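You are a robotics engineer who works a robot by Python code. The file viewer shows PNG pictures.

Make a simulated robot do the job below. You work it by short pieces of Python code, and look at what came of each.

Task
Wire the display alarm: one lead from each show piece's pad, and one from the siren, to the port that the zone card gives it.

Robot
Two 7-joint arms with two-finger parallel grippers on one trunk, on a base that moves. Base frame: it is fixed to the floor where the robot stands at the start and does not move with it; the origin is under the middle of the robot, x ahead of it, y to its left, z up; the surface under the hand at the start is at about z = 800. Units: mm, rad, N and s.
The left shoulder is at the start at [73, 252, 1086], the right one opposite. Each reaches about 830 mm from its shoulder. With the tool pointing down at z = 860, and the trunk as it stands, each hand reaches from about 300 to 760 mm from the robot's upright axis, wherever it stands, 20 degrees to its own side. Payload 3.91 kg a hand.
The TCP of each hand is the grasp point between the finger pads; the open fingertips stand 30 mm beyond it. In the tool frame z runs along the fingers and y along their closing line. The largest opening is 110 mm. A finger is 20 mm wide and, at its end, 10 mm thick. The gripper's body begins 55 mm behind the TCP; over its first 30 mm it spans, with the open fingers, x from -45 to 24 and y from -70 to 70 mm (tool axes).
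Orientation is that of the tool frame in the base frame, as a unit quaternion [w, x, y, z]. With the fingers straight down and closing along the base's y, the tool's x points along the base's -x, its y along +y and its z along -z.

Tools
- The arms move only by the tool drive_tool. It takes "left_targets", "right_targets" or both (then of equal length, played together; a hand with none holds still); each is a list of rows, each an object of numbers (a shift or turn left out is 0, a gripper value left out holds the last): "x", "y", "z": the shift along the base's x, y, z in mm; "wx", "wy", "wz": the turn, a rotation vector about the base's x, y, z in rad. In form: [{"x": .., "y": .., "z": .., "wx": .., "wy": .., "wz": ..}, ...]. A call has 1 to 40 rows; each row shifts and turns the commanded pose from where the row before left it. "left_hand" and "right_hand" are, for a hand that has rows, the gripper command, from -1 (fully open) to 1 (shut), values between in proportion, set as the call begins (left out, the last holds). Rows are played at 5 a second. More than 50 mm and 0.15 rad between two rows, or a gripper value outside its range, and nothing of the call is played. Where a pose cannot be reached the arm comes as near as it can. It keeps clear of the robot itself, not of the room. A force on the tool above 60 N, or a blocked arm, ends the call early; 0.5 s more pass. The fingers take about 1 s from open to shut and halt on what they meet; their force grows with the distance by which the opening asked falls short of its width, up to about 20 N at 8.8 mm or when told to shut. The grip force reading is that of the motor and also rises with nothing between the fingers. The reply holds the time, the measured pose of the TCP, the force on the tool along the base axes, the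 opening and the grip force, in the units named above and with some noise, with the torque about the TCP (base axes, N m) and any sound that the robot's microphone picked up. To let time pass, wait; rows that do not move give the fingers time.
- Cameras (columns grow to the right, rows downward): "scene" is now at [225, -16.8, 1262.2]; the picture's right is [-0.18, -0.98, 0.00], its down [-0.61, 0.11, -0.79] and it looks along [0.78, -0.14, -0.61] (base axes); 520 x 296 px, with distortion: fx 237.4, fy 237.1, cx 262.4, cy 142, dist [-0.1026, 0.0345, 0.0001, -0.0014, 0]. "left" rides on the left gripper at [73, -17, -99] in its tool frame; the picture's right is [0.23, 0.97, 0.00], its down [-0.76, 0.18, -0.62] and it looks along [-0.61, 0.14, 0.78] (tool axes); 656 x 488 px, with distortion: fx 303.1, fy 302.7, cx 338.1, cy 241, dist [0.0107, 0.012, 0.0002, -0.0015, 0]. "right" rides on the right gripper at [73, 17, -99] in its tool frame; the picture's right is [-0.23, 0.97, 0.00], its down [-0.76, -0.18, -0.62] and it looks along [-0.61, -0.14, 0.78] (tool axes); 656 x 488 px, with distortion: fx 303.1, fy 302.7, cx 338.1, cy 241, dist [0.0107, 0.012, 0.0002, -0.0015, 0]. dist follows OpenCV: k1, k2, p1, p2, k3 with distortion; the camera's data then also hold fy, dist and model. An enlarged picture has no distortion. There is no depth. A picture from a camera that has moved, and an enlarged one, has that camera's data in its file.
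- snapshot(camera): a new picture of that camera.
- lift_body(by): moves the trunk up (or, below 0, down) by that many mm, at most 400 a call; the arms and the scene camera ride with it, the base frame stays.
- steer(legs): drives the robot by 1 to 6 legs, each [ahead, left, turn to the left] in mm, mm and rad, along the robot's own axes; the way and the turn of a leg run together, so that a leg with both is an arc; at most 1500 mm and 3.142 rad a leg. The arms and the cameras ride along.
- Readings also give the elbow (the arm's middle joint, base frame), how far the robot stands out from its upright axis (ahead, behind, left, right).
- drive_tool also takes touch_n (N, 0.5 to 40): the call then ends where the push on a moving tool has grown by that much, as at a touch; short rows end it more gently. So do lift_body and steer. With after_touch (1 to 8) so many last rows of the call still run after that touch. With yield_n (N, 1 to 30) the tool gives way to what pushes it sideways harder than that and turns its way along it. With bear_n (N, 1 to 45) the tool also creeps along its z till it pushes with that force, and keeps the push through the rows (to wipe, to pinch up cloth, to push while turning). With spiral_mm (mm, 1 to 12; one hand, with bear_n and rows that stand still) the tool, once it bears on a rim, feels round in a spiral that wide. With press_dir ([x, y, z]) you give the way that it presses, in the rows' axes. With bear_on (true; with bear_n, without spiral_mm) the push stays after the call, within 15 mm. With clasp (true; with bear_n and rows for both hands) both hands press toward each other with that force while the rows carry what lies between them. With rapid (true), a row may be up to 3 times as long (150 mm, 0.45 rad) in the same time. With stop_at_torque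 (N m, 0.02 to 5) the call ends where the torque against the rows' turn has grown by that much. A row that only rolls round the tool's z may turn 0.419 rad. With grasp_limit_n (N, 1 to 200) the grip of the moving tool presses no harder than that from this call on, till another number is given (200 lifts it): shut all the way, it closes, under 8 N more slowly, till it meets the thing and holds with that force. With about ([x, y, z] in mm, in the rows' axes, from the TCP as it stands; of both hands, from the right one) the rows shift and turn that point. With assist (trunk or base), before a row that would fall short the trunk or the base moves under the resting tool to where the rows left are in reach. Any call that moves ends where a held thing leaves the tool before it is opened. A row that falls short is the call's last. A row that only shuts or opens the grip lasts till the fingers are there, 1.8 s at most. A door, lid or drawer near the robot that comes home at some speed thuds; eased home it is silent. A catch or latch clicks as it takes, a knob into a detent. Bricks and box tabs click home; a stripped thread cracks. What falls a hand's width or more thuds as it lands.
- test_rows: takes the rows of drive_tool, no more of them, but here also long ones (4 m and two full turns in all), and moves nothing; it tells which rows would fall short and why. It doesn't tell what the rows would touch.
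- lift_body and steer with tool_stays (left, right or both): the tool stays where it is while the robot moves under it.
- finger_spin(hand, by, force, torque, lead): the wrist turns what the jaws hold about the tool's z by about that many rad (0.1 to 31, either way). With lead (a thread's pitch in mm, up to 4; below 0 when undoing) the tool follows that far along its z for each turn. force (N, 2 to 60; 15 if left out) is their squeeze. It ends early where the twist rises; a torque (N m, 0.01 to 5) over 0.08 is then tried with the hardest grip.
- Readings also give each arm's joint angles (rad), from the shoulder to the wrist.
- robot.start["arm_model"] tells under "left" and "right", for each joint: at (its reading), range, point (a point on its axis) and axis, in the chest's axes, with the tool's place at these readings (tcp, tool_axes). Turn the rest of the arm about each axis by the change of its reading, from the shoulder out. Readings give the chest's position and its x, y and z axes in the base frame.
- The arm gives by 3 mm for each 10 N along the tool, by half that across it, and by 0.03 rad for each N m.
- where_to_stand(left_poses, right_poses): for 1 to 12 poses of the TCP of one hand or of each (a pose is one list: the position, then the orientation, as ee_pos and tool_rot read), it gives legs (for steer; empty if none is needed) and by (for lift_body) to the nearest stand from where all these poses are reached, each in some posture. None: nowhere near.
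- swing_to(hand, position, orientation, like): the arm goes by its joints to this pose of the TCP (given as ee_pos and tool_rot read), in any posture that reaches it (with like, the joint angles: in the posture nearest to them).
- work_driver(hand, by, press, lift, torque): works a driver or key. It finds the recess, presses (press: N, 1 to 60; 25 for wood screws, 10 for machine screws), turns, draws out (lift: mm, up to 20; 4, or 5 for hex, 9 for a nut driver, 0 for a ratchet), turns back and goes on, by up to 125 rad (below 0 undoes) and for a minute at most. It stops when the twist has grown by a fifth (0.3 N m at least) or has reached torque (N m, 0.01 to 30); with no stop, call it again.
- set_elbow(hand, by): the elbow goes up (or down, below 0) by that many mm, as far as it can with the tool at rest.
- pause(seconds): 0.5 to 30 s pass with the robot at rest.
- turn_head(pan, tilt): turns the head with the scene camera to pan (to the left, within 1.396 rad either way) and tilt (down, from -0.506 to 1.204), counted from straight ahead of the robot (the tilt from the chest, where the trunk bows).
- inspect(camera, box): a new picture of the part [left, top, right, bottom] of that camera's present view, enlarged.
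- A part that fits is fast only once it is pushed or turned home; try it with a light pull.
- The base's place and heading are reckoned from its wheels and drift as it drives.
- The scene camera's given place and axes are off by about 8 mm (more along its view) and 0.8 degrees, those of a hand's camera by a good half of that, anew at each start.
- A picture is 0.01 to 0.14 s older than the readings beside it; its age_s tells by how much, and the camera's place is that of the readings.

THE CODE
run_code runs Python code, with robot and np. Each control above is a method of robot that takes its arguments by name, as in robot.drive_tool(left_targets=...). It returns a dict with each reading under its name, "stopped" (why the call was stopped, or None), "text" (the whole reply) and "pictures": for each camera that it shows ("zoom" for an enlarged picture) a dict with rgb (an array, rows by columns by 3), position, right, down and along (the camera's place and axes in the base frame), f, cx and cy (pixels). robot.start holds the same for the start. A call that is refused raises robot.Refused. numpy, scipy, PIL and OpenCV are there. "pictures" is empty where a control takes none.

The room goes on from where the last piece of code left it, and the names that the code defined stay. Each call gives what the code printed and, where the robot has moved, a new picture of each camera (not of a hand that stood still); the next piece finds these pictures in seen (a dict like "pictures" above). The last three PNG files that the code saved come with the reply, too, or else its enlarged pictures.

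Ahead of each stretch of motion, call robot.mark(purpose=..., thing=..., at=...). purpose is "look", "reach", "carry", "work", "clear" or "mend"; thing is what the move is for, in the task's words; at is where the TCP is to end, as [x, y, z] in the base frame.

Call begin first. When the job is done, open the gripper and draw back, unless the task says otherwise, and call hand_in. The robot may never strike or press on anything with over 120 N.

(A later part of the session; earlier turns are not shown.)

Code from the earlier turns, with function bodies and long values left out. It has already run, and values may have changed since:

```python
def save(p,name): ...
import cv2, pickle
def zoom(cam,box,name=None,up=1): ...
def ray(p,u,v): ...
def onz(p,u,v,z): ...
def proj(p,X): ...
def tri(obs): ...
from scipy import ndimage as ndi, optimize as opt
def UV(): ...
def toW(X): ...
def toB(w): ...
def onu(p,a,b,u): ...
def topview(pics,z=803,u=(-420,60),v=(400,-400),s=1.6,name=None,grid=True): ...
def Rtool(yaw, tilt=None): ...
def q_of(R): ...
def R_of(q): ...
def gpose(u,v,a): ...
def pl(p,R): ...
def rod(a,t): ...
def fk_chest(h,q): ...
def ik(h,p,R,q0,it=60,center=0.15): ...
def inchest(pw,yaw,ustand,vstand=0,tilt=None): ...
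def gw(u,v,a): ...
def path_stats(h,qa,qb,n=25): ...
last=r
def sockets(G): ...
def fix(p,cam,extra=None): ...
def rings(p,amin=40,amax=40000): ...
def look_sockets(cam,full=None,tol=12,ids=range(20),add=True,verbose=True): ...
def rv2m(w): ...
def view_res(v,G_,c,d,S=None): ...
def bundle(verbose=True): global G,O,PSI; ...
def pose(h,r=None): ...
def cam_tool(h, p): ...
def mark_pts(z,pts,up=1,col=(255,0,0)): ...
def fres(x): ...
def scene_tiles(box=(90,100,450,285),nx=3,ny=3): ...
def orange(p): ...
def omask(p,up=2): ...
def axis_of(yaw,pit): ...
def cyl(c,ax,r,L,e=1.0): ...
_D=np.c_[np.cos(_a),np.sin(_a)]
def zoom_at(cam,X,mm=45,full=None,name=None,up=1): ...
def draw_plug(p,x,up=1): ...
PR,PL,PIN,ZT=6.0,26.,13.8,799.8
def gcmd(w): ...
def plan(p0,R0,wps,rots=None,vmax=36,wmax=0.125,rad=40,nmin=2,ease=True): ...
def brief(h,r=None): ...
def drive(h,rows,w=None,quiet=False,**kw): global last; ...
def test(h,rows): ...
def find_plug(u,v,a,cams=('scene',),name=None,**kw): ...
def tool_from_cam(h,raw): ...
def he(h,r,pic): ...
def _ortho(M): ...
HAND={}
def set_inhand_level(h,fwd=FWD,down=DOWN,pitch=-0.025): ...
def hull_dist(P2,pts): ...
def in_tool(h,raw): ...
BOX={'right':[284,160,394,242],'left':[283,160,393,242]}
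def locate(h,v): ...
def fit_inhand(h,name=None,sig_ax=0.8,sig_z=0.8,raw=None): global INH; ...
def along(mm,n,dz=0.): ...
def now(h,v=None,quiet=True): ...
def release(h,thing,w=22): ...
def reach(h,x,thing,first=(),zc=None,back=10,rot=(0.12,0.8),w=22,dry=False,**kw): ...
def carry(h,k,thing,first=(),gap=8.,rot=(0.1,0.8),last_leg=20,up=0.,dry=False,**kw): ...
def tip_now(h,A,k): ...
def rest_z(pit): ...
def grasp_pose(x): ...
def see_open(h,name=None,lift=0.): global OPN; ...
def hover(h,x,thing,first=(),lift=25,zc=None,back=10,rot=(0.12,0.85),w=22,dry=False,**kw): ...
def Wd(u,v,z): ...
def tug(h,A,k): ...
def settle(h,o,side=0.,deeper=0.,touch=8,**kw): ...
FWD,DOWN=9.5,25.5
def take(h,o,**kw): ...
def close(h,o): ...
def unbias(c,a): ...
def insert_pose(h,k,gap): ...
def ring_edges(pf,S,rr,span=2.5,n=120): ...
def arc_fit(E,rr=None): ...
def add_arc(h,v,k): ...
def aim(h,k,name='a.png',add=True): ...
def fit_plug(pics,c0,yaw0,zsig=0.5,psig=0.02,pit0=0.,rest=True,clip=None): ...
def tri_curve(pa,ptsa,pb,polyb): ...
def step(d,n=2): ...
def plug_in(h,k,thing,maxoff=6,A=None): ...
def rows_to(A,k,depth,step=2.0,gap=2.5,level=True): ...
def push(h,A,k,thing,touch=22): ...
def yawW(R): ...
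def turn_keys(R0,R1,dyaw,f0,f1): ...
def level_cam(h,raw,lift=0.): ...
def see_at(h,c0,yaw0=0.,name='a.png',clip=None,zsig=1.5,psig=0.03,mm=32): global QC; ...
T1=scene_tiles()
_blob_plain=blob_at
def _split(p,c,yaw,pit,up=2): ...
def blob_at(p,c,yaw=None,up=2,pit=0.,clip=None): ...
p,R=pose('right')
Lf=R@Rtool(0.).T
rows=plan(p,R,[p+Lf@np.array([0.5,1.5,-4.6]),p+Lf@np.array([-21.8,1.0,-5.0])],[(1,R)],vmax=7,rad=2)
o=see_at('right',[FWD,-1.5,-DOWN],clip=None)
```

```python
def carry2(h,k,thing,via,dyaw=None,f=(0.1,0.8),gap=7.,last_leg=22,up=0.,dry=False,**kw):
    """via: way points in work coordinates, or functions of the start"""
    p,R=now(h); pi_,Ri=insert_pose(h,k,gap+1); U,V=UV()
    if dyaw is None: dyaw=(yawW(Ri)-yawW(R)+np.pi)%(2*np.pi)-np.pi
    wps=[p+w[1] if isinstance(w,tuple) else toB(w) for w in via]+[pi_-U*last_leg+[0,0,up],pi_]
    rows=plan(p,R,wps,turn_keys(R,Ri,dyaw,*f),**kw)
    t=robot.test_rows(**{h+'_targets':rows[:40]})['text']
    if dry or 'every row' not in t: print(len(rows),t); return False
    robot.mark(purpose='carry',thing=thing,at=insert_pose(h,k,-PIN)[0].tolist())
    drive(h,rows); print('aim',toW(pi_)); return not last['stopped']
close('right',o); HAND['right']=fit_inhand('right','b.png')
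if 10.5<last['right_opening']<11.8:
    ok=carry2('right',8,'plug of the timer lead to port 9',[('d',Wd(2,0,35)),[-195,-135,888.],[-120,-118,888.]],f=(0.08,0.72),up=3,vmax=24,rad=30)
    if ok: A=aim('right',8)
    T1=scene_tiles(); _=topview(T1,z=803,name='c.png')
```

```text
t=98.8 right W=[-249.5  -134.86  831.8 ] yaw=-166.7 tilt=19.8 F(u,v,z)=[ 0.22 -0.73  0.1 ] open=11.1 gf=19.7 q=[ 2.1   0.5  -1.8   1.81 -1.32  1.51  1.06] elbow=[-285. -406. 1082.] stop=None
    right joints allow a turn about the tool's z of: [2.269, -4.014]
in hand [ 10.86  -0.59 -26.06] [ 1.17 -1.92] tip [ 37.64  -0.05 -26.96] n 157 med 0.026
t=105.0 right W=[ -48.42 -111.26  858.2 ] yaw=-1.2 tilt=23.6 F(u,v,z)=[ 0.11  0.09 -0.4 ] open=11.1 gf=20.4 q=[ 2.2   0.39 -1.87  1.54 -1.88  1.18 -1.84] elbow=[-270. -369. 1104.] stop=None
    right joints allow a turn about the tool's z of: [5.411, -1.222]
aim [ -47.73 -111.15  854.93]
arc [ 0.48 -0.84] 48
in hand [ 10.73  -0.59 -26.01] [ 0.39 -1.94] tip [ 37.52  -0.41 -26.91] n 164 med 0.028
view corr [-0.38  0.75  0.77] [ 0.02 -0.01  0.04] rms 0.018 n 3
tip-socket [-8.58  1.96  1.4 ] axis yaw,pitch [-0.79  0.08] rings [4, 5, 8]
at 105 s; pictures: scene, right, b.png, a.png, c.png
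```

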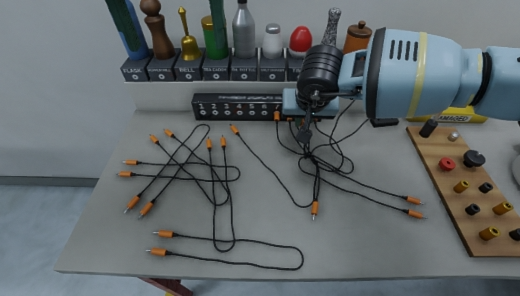

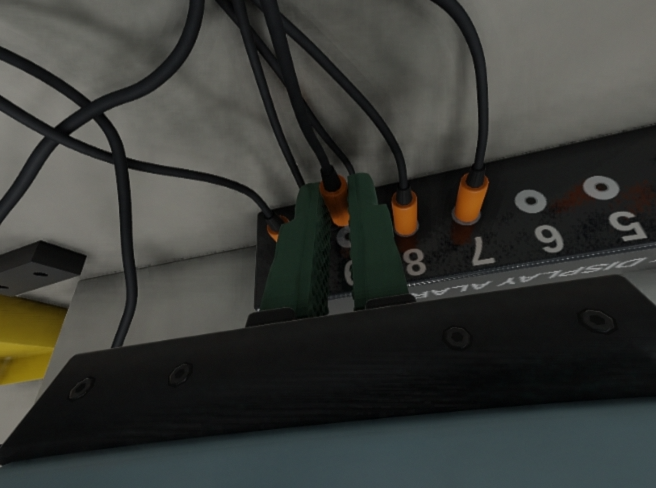

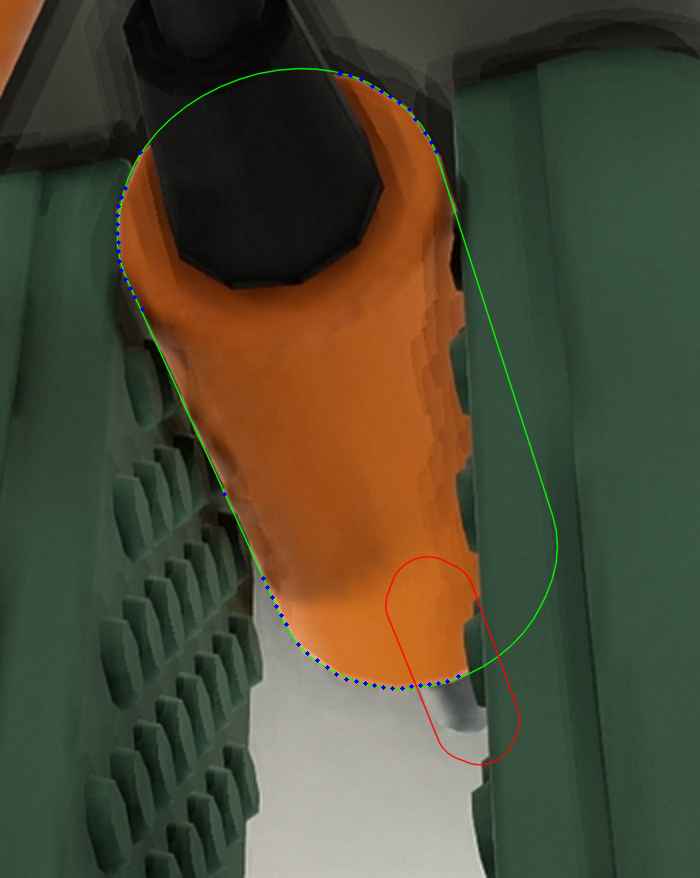

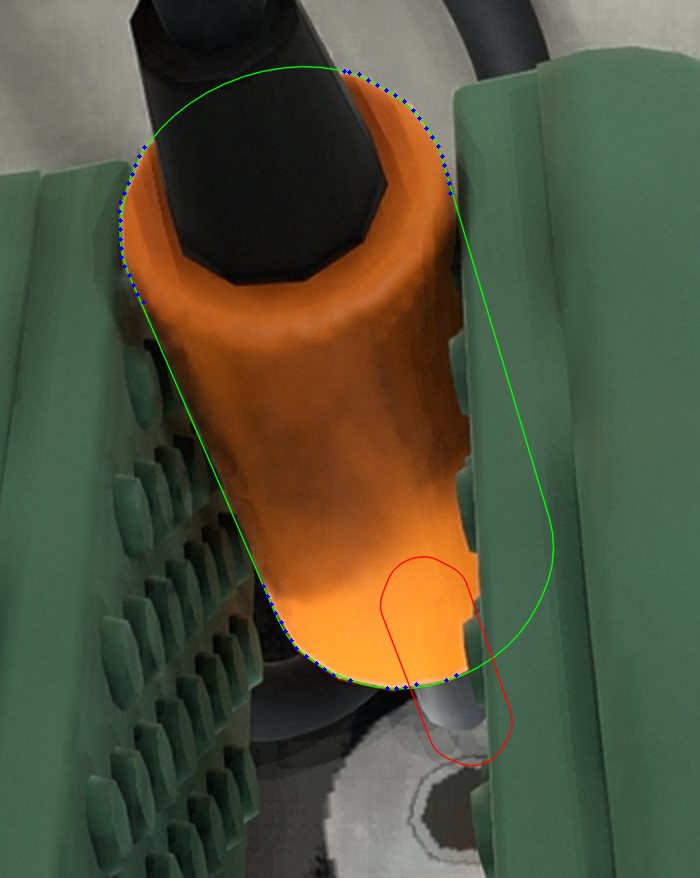

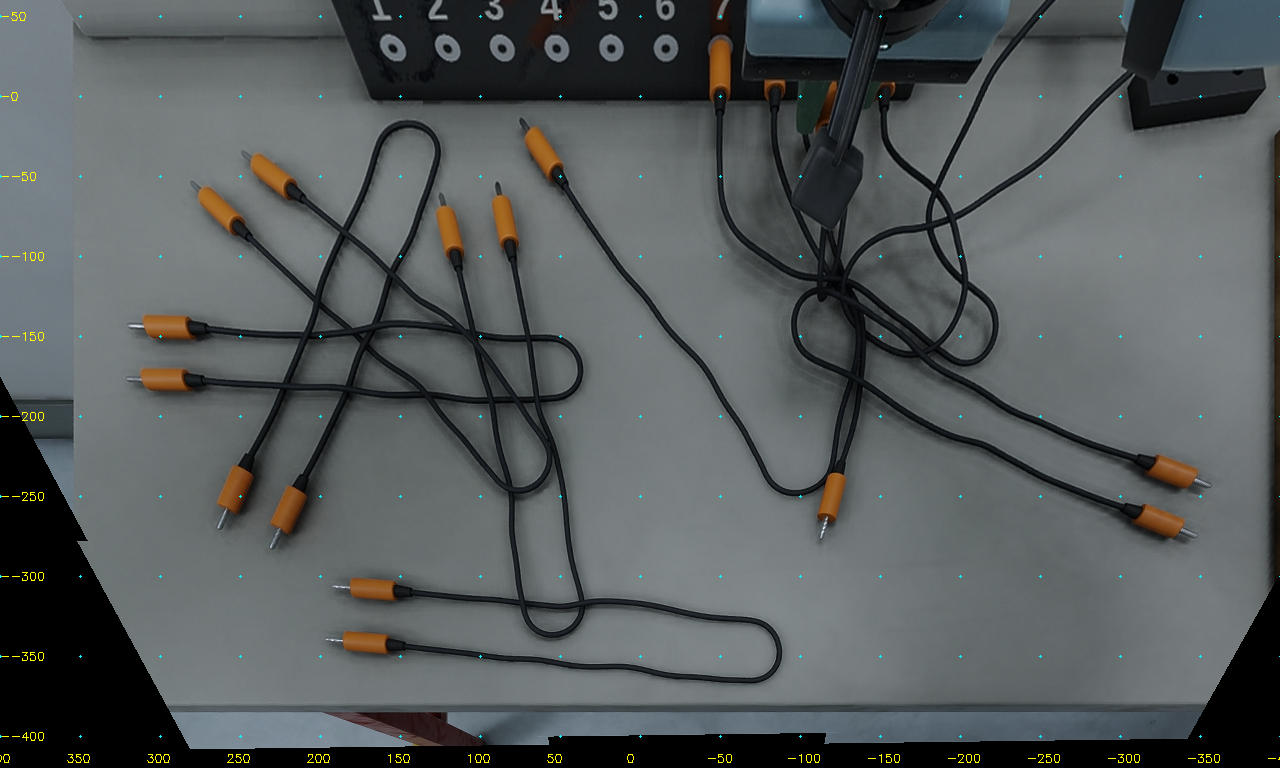

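```python
A,ok=plug_in('right',8,'plug of the timer lead into port 9',A=A)
T1=scene_tiles(); tv=topview(T1,z=804.8,u=(-310,-60),v=(-20,-260),s=4,name='b.png')
```

```text
arc [-0.57 -0.37] 43
in hand [ 10.74  -0.63 -26.04] [ 0.23 -2.03] tip [ 37.52  -0.53 -26.99] n 156 med 0.029
view corr [0.5  0.18 0.1 ] [ 0.01 -0.03  0.16] rms 0.024 n 3
tip-socket [-4.45 -0.71 -0.84] axis yaw,pitch [-0.12 -0.01] rings [4, 5, 8]
t=107.5 right W=[ -31.73 -113.19  856.2 ] yaw=-0.4 tilt=23.6 F(u,v,z)=[-4.12 -1.76  2.2 ] open=11.1 gf=20.2 q=[ 2.19  0.37 -1.86  1.47 -1.86  1.16 -1.91] elbow=[-271. -363. 1103.] stop=None
    right joints allow a turn about the tool's z of: [5.411, -1.047]
tip-socket [6.9  0.04 0.63] rings 2
t=108.5 right W=[ -24.64 -112.76  857.1 ] yaw=-0.4 tilt=23.1 F(u,v,z)=[-13.61  -3.03   4.8 ] open=11.1 gf=19.7 q=[ 2.18  0.36 -1.85  1.42 -1.85  1.16 -1.95] elbow=[-273. -357. 1100.] stop=None
    right joints allow a turn about the tool's z of: [5.585, -1.047] | heard: snap
tip-socket [14.98 -0.01  0.27] rings 2
pull 1.1 N []
tip-socket [14.88 -0.01  0.43] rings 2
at 109 s; pictures: scene, right, a.png, b.png
```

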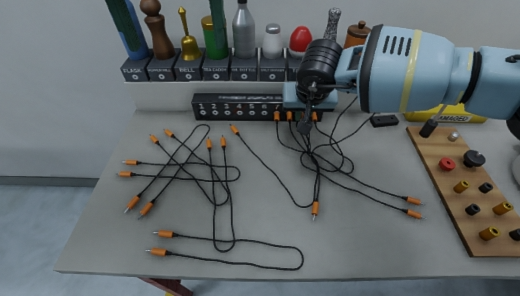

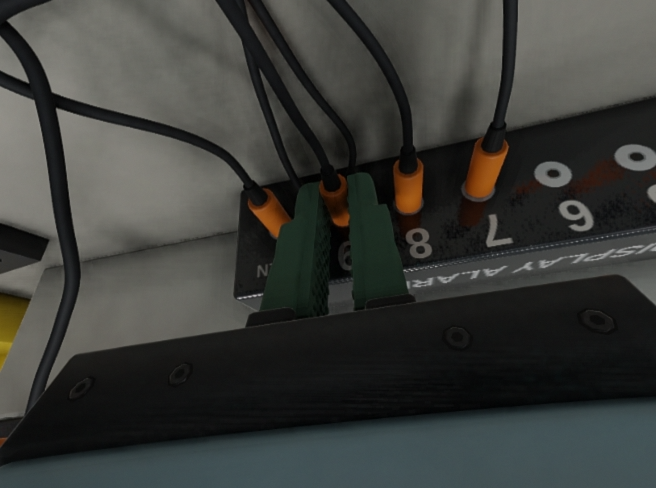

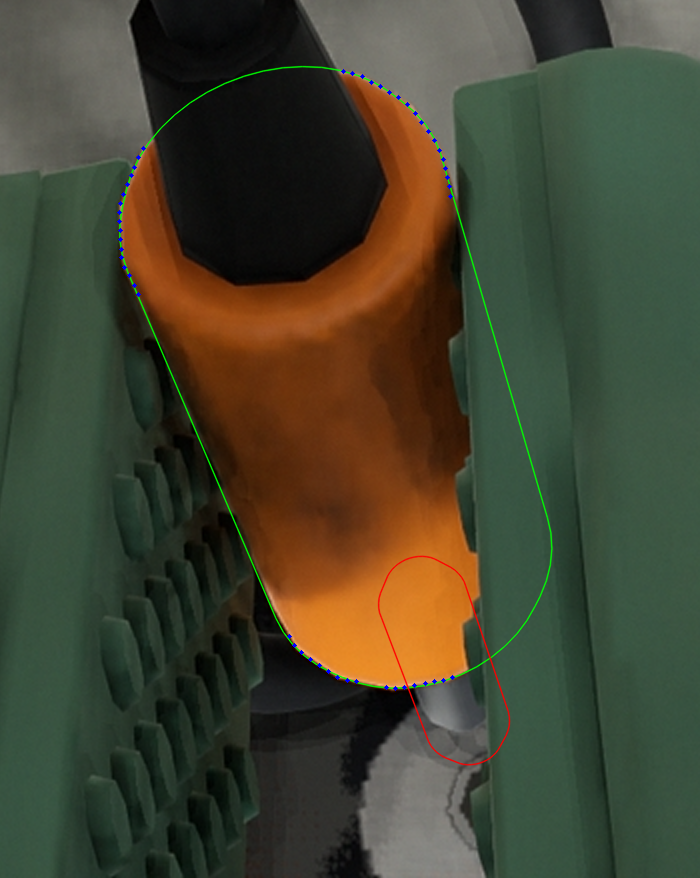

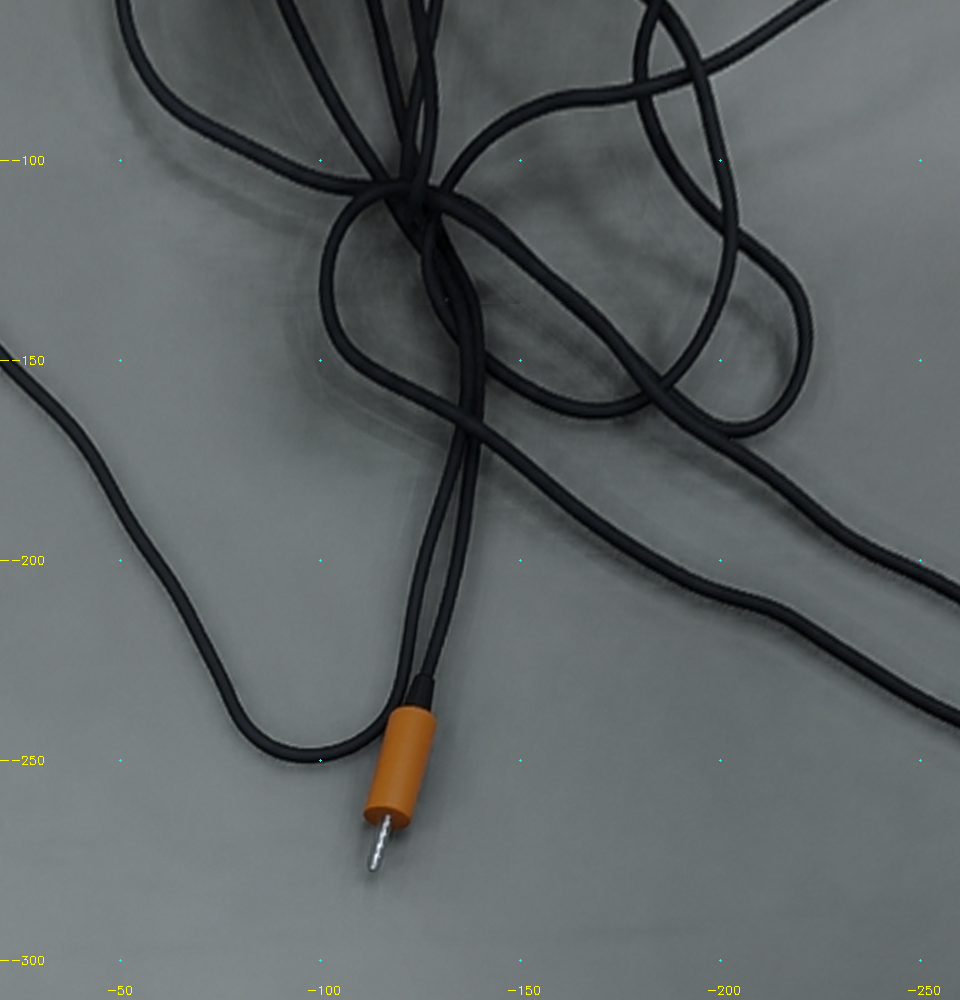

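```python
xa=find_plug(-251,-120,165)
xF=find_plug(-37,60,32,name='a.png')
release('right',"plug in port 9",w=19)
pg,Rg=grasp_pose(xa); p,R=now('right'); ph=pg+[0,0,60]
rows=plan(p,R,[p+Wd(-22,0,30),toB([-140,-150,912.]),ph+[0,0,12]+Wd(25,-10,0),ph],turn_keys(R,Rg,np.radians(-195),0.15,0.97))
t=test('right',rows)
if 'every row' in t:
    robot.mark(purpose='reach',thing='other plug of the timer lead',at=pg.tolist())
    drive('right',rows,w=22); print('aim',toW(ph))
    t=hover('left',xF,'',zc=930,back=30,rot=(0,0.75),lift=18,dry=True)
```

```text
plug [-252.13 -119.85  805.  ] [165.55  -1.95] [0.13]
plug [-37.53  60.01 804.77] [33.76 -0.41] [0.32]
test: every row is in reach
t=116.9 right W=[-243.38 -124.97  891.8 ] yaw=165.3 tilt=20.1 F(u,v,z)=[ 0.   0.  -0.6] open=21.9 gf=0.0 q=[ 2.25  0.56 -1.82  1.84 -1.14  1.41  1.47] elbow=[-294. -421. 1127.] stop=None
    right joints allow a turn about the tool's z of: [1.92, -4.538]
aim [-242.93 -122.22  890.3 ]
12
test: every row is in reach
at 117 s; pictures: scene, right, a.png
```

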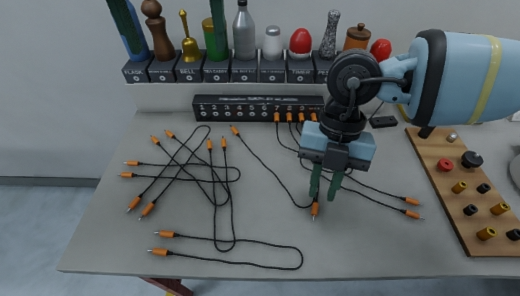

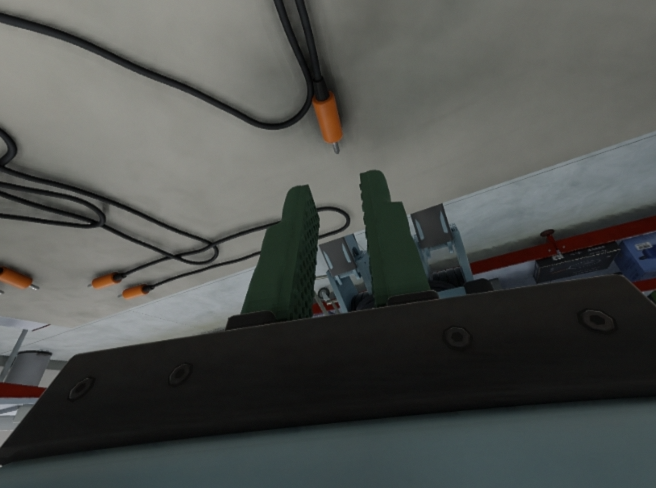

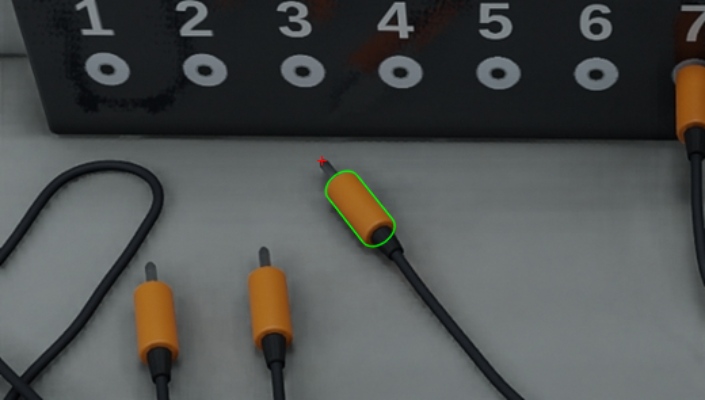

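```python
hover('left',xF,'other plug of the oil bottle lead',zc=930,back=30,rot=(0,0.75),lift=18,w=22)
v=look_sockets('left'); v=look_sockets('scene'); bundle()
o=see_at('left',[FWD,0,-DOWN-18])
```

```text
t=119.8 left W=[-46.33  52.69 851.1 ] yaw=33.6 tilt=20.1 F(u,v,z)=[-0.55  0.46  0.7 ] open=21.8 gf=0.1 q=[ 2.13  0.18 -1.8   1.28 -1.84  1.41 -1.42] elbow=[-271.  266. 1085.] stop=None
    left joints allow a turn about the tool's z of: [1.571, -4.887]
aim [-45.42  54.73 848.3 ]
left rings {1: 3.6, 4: 3.9, 5: 4.2}
scene rings {16: 0.2}
G [861.328, -212.417, 0.109, 830.145, 32.0, 39.943, 0.014, 914.196, 69.026] 
 sd [0.501, 0.382, 0.002, 0.434, 0.027, 0.18, 0.06, 0.447, 0.064]
scene [-5.06  2.6  -3.43] [ 0.27 -0.33 -0.2 ] sd [1.2  2.11 1.08] [0.21 0.11 0.11]
left [-1.9   3.94  5.6 ] [-0.2   0.13  0.2 ] sd [0.36 0.39 0.44] [0.13 0.11 0.1 ]
right [ 1.46 -2.4   7.26] [ 0.06 -0.12  0.  ] sd [0.34 0.37 0.43] [0.12 0.1  0.06]
rms/view [0.02, 0.03, 0.03, 0.02, 0.03, 0.03, 0.07, 0.01, 0.01, 0.02, 0.0] chi 0.23
plug from the hand [  9.9    0.27 -44.08] [0.28 0.09] [0.2]
at 120 s; pictures: scene, left, a.png
```

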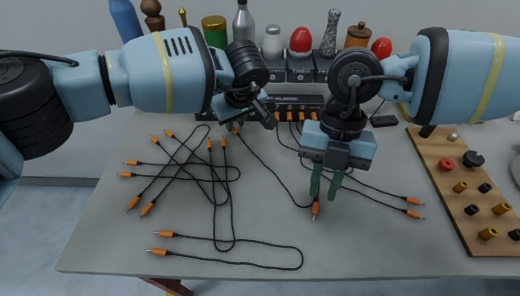

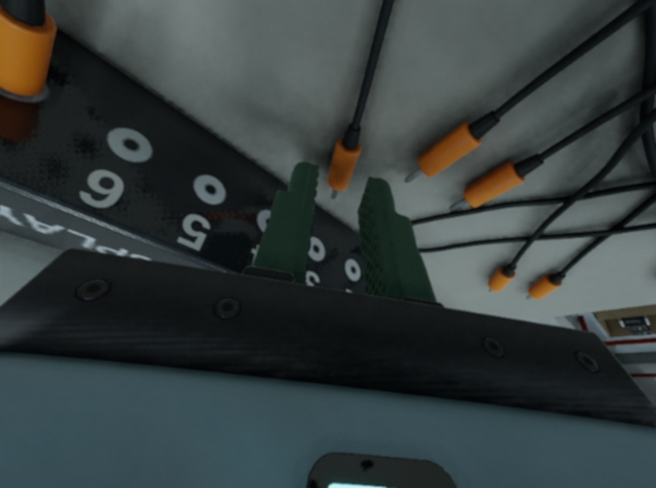

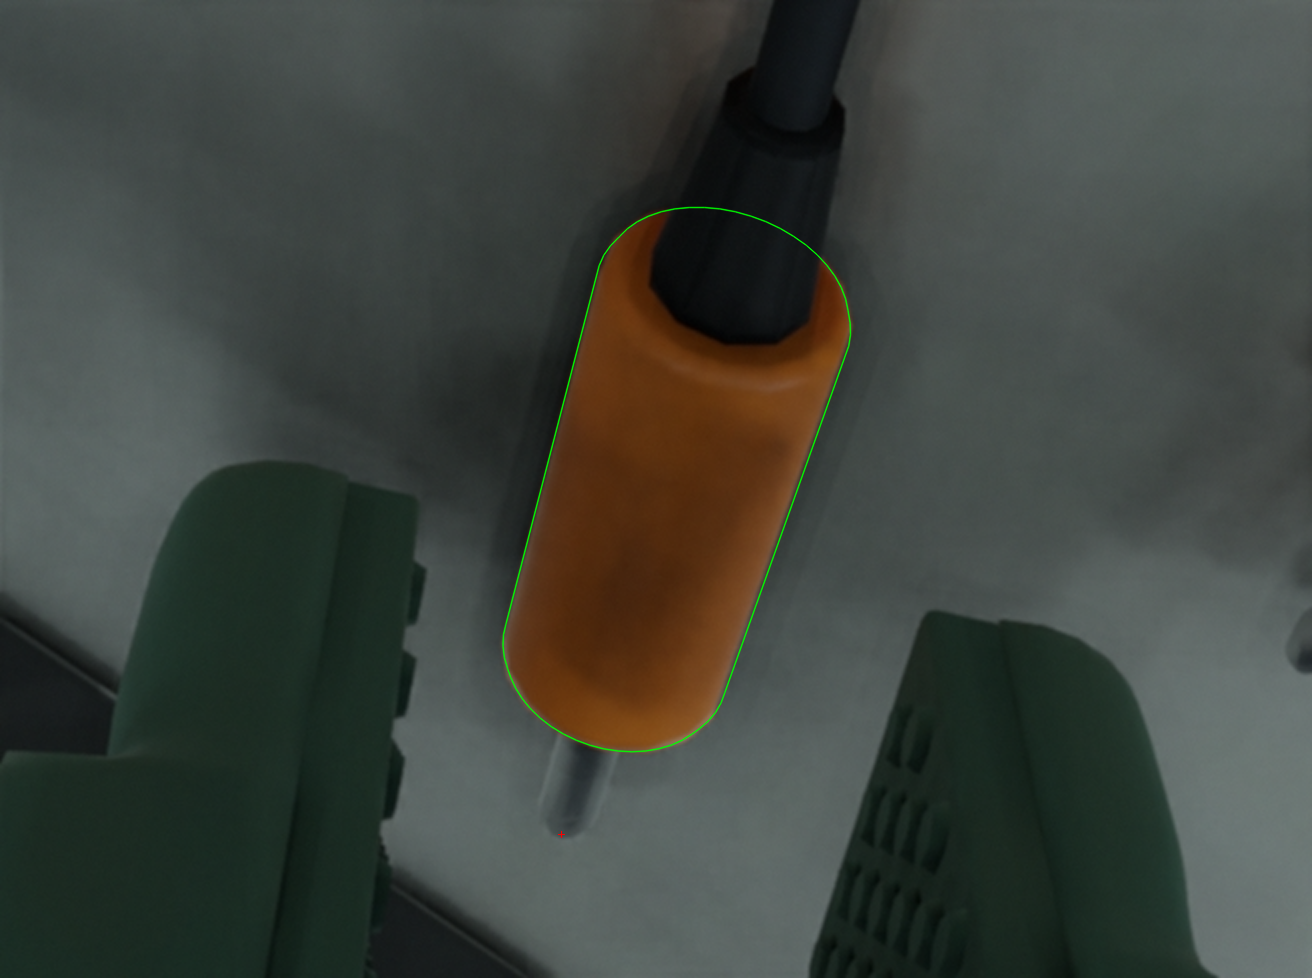

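```python
def take(h,o,**kw):
    settle(h,o,**kw)
    o=see_at(h,[FWD,0,-DOWN],name='a.png',psig=0.06)
    if o is not None and 7.6<o[0][0]<11.5 and -27<o[0][2]<-22 and abs(o[1])<0.2:
        close(h,o)
        if not 10.3<last[h+'_opening']<11.9: print('ODD OPENING'); return False
        HAND[h]=fit_inhand(h,'b.png'); return True
    print('NOT CLOSED'); return False
if take('left',o):
    ok=carry2('left',14,"other plug to the oil bottle's pad",[('d',Wd(-7,-4,45)),[-45,38,922.]],f=(0.1,0.75),vmax=26,rad=25,last_leg=20)
    if ok: A=aim('left',14)
```

```text
t=121.0 left W=[-45.66  52.79 830.7 ] yaw=33.3 tilt=20.2 F(u,v,z)=[-0.55  0.46  2.6 ] open=21.8 gf=0.1 q=[ 2.1   0.18 -1.81  1.26 -1.86  1.38 -1.42] elbow=[-272.  264. 1079.] stop=None
    left joints allow a turn about the tool's z of: [1.571, -4.887]
plug from the hand [  8.61   0.05 -26.04] [ 0.57 -0.14] [0.23]
t=121.6 left W=[-46.09  52.54 830.7 ] yaw=33.1 tilt=20.2 F(u,v,z)=[-0.31 -0.97  2.7 ] open=10.5 gf=20.2 q=[ 2.1   0.18 -1.81  1.27 -1.86  1.38 -1.42] elbow=[-272.  264. 1079.] stop=None
    left joints allow a turn about the tool's z of: [1.571, -4.887]
in hand [  9.25  -0.33 -26.65] [-0.84  2.76] tip [ 36.01  -0.72 -25.36] n 171 med 0.029
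t=123.7 left W=[ -3.15  34.97 939.  ] yaw=0.9 tilt=18.4 F(u,v,z)=[ 0.57  0.64 -0.4 ] open=10.5 gf=19.9 q=[ 2.23  0.17 -1.67  1.11 -1.69  1.35 -2.17] elbow=[-274.  261. 1126.] stop=None
    left joints allow a turn about the tool's z of: [0.698, -5.236]
aim [ -4.05  34.72 940.64]
arc [-3.17  2.44] 25
in hand [  9.58  -0.18 -26.98] [-0.38  2.79] tip [ 36.35  -0.36 -25.67] n 157 med 0.029
view corr [ 3.24 -1.47  0.08] [-0.03 -0.06  0.01] rms 0.012 n 10
tip-socket [-7.62  3.17 -1.4 ] axis yaw,pitch [ 0.72 -0.18] rings [0, 1, 2, 4, 5, 11, 12, 13, 15, 16]
at 124 s; pictures: scene, left, b.png, a.png
```

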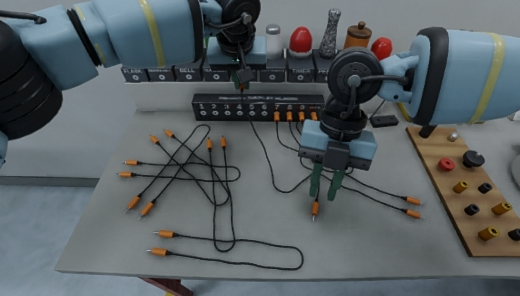

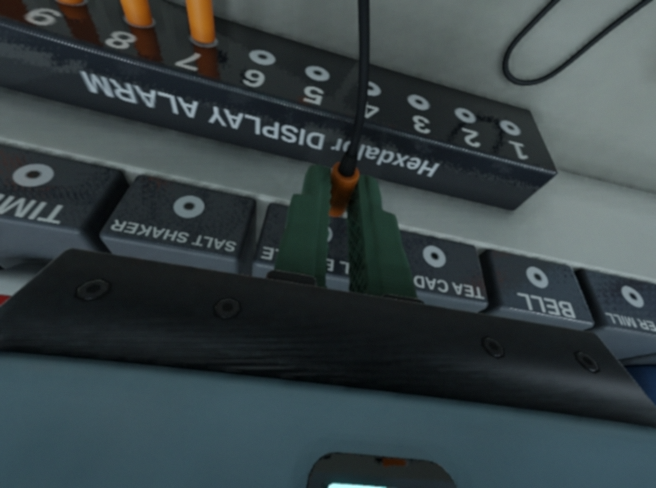

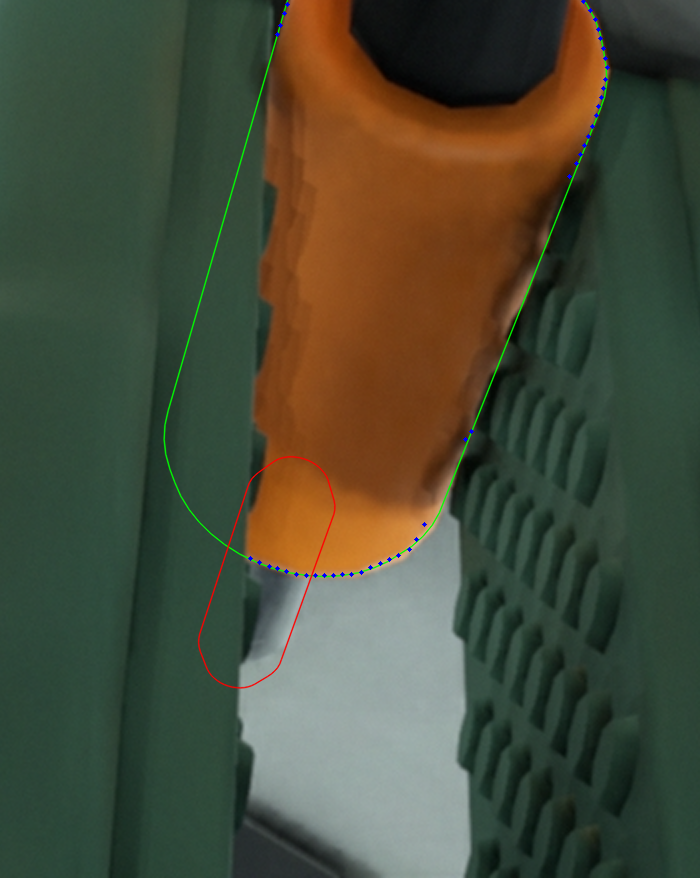

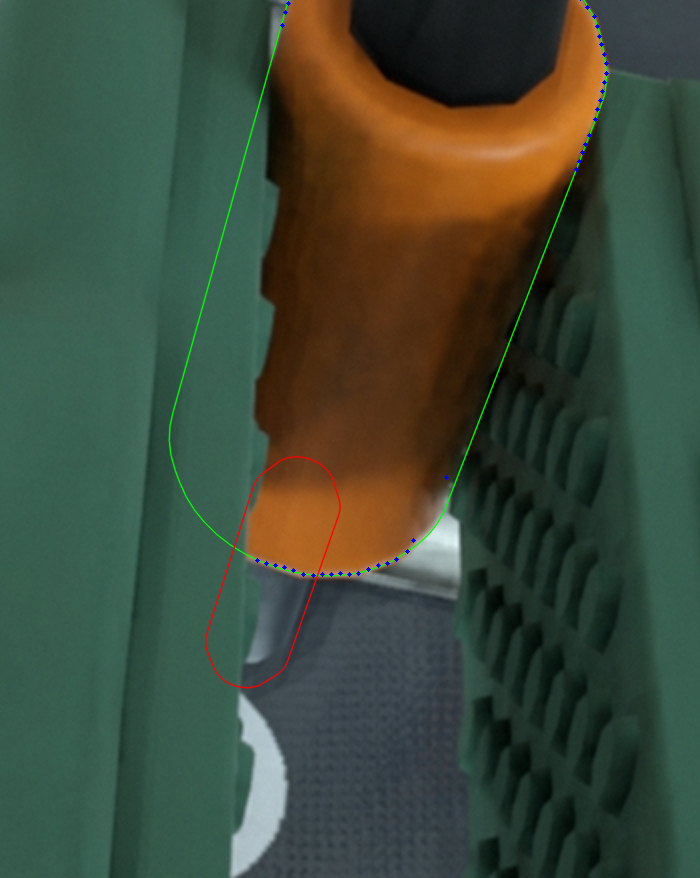

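```python
BOX['left']=[283,151,393,233]
A,ok=plug_in('left',14,"plug into the oil bottle's pad")
T1=scene_tiles(); _=topview(T1,z=803,name='b.png')
```

```text
arc [-3.17  2.44] 25
in hand [  9.58  -0.2  -26.96] [-0.51  2.87] tip [ 36.34  -0.44 -25.62] n 158 med 0.031
view corr [ 3.24 -1.47  0.08] [-0.03 -0.06  0.01] rms 0.012 n 10
tip-socket [-7.63  3.09 -1.34] axis yaw,pitch [ 0.59 -0.1 ] rings [0, 1, 2, 4, 5, 11, 12, 13, 15, 16]
arc [-3.63  2.64] 34
in hand [  9.63  -0.18 -27.02] [-0.43  2.8 ] tip [ 36.4   -0.38 -25.71] n 158 med 0.034
view corr [ 3.46 -1.38 -0.09] [-0.07 -0.13  0.05] rms 0.035 n 10
tip-socket [-3.58 -0.66 -0.61] axis yaw,pitch [ 0.18 -0.14] rings [0, 1, 2, 4, 5, 12, 13, 15, 16, 14]
t=126.4 left W=[ 11.72  32.03 942.1 ] yaw=0.1 tilt=18.8 F(u,v,z)=[-3.03  1.74  0.  ] open=10.5 gf=20.0 q=[ 2.22  0.12 -1.67  1.01 -1.68  1.35 -2.25] elbow=[-271.  242. 1122.] stop=None
    left joints allow a turn about the tool's z of: [0.698, -5.236]
tip-socket [ 6.84 -0.08  0.45] rings 10
t=127.7 left W=[ 18.48  32.2  942.  ] yaw=0.0 tilt=18.1 F(u,v,z)=[-15.54   3.21   0.  ] open=10.5 gf=20.0 q=[ 2.21  0.09 -1.66  0.92 -1.67  1.35 -2.31] elbow=[-273.  233. 1118.] stop=None
    left joints allow a turn about the tool's z of: [0.698, -5.411] | heard: snap
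tip-socket [14.43 -0.01  0.31] rings 9
pull 1.6 N []
tip-socket [14.43  0.01  0.51] rings 9
at 129 s; pictures: scene, left, a.png, b.png
```

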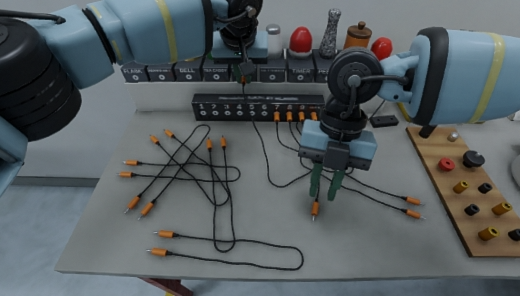

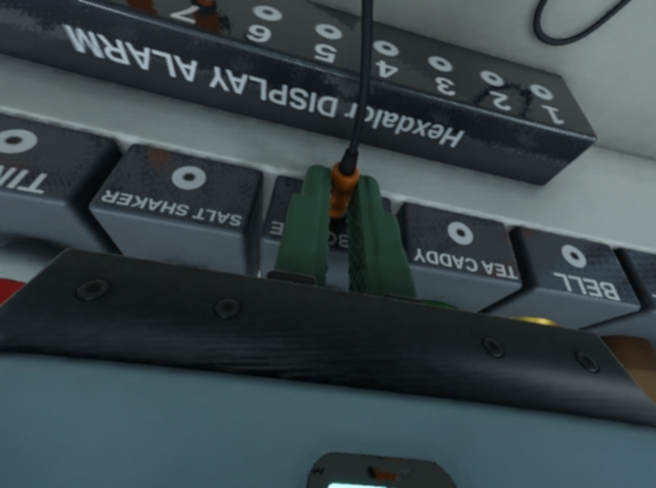

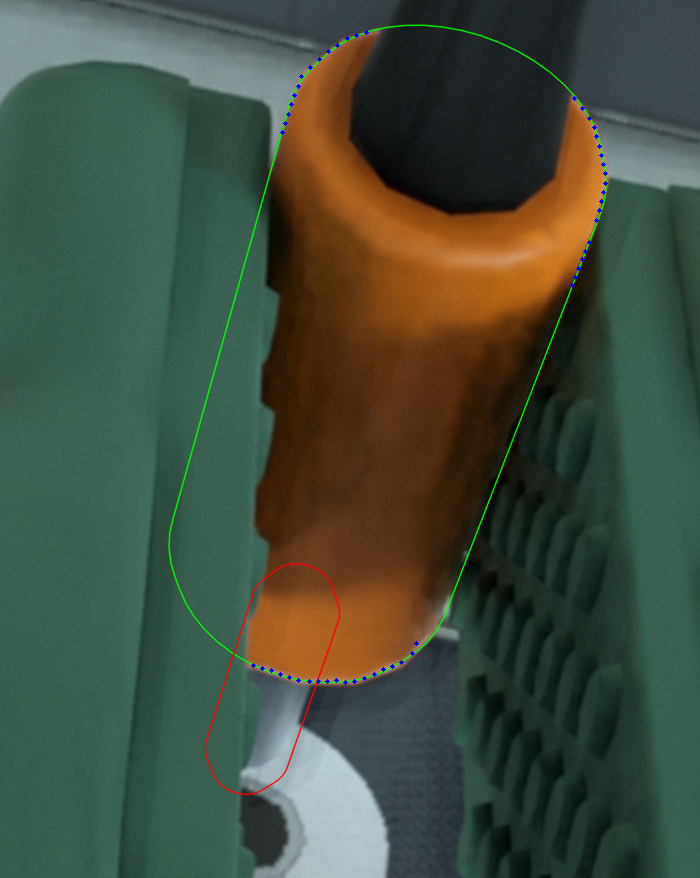

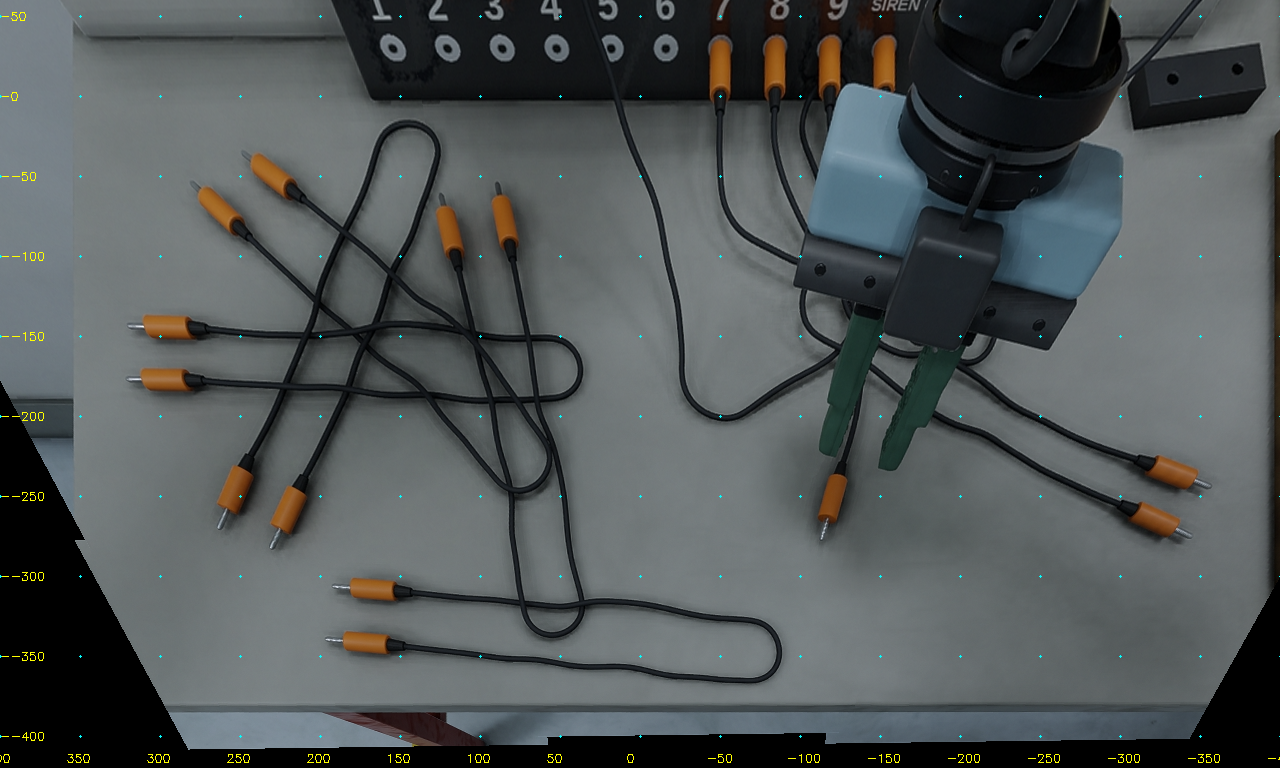

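```python
xA1=find_plug(-51,228,47,name='c.png')
release('left',"plug in the oil bottle's pad",w=20)
p,R=now('left')
hover('left',xA1,'plug of the pepper mill lead',first=[p+Wd(-28,0,25),toB([-65,140,955.])],zc=905,back=8,rot=(0.15,0.9),lift=18,w=22)
o=see_at('right',[FWD,-1,-DOWN-60],name='a.png'); ok=take('right',o) if o is not None else False
```

```text
plug [-52.52 227.56 805.52] [51.36 -3.87] [0.39]
t=132.4 left W=[-56.91 216.69 847.2 ] yaw=51.0 tilt=19.5 F(u,v,z)=[0.52 0.14 0.6 ] open=21.8 gf=0.1 q=[ 2.16  0.55 -1.83  1.48 -1.84  1.42 -1.29] elbow=[-311.  384. 1094.] stop=None
    left joints allow a turn about the tool's z of: [1.745, -4.712]
aim [-58.45 220.14 848.3 ]
plug from the hand [  9.95  -1.66 -84.98] [-1.19  1.01] [0.14]
t=135.2 right W=[-242.16 -124.19  830.9 ] yaw=163.8 tilt=20.1 F(u,v,z)=[0.44 0.35 0.7 ] open=21.9 gf=0.7 q=[ 2.16  0.54 -1.87  1.81 -1.23  1.32  1.48] elbow=[-289. -418. 1092.] stop=None
    right joints allow a turn about the tool's z of: [1.92, -4.538]
plug from the hand [ 10.46   0.71 -25.64] [0.74 0.07] [0.2]
t=135.8 right W=[-242.26 -124.18  831.  ] yaw=163.8 tilt=20.1 F(u,v,z)=[-0.6   0.07  0.1 ] open=10.7 gf=20.6 q=[ 2.16  0.54 -1.87  1.81 -1.23  1.32  1.48] elbow=[-289. -418. 1092.] stop=None
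    right joints allow a turn about the tool's z of: [1.92, -4.538]
in hand [ 11.11  -0.41 -26.41] [0.88 2.2 ] tip [ 37.89   0.   -25.38] n 178 med 0.032
at 136 s; pictures: scene, right, left, c.png, a.png, b.png
```

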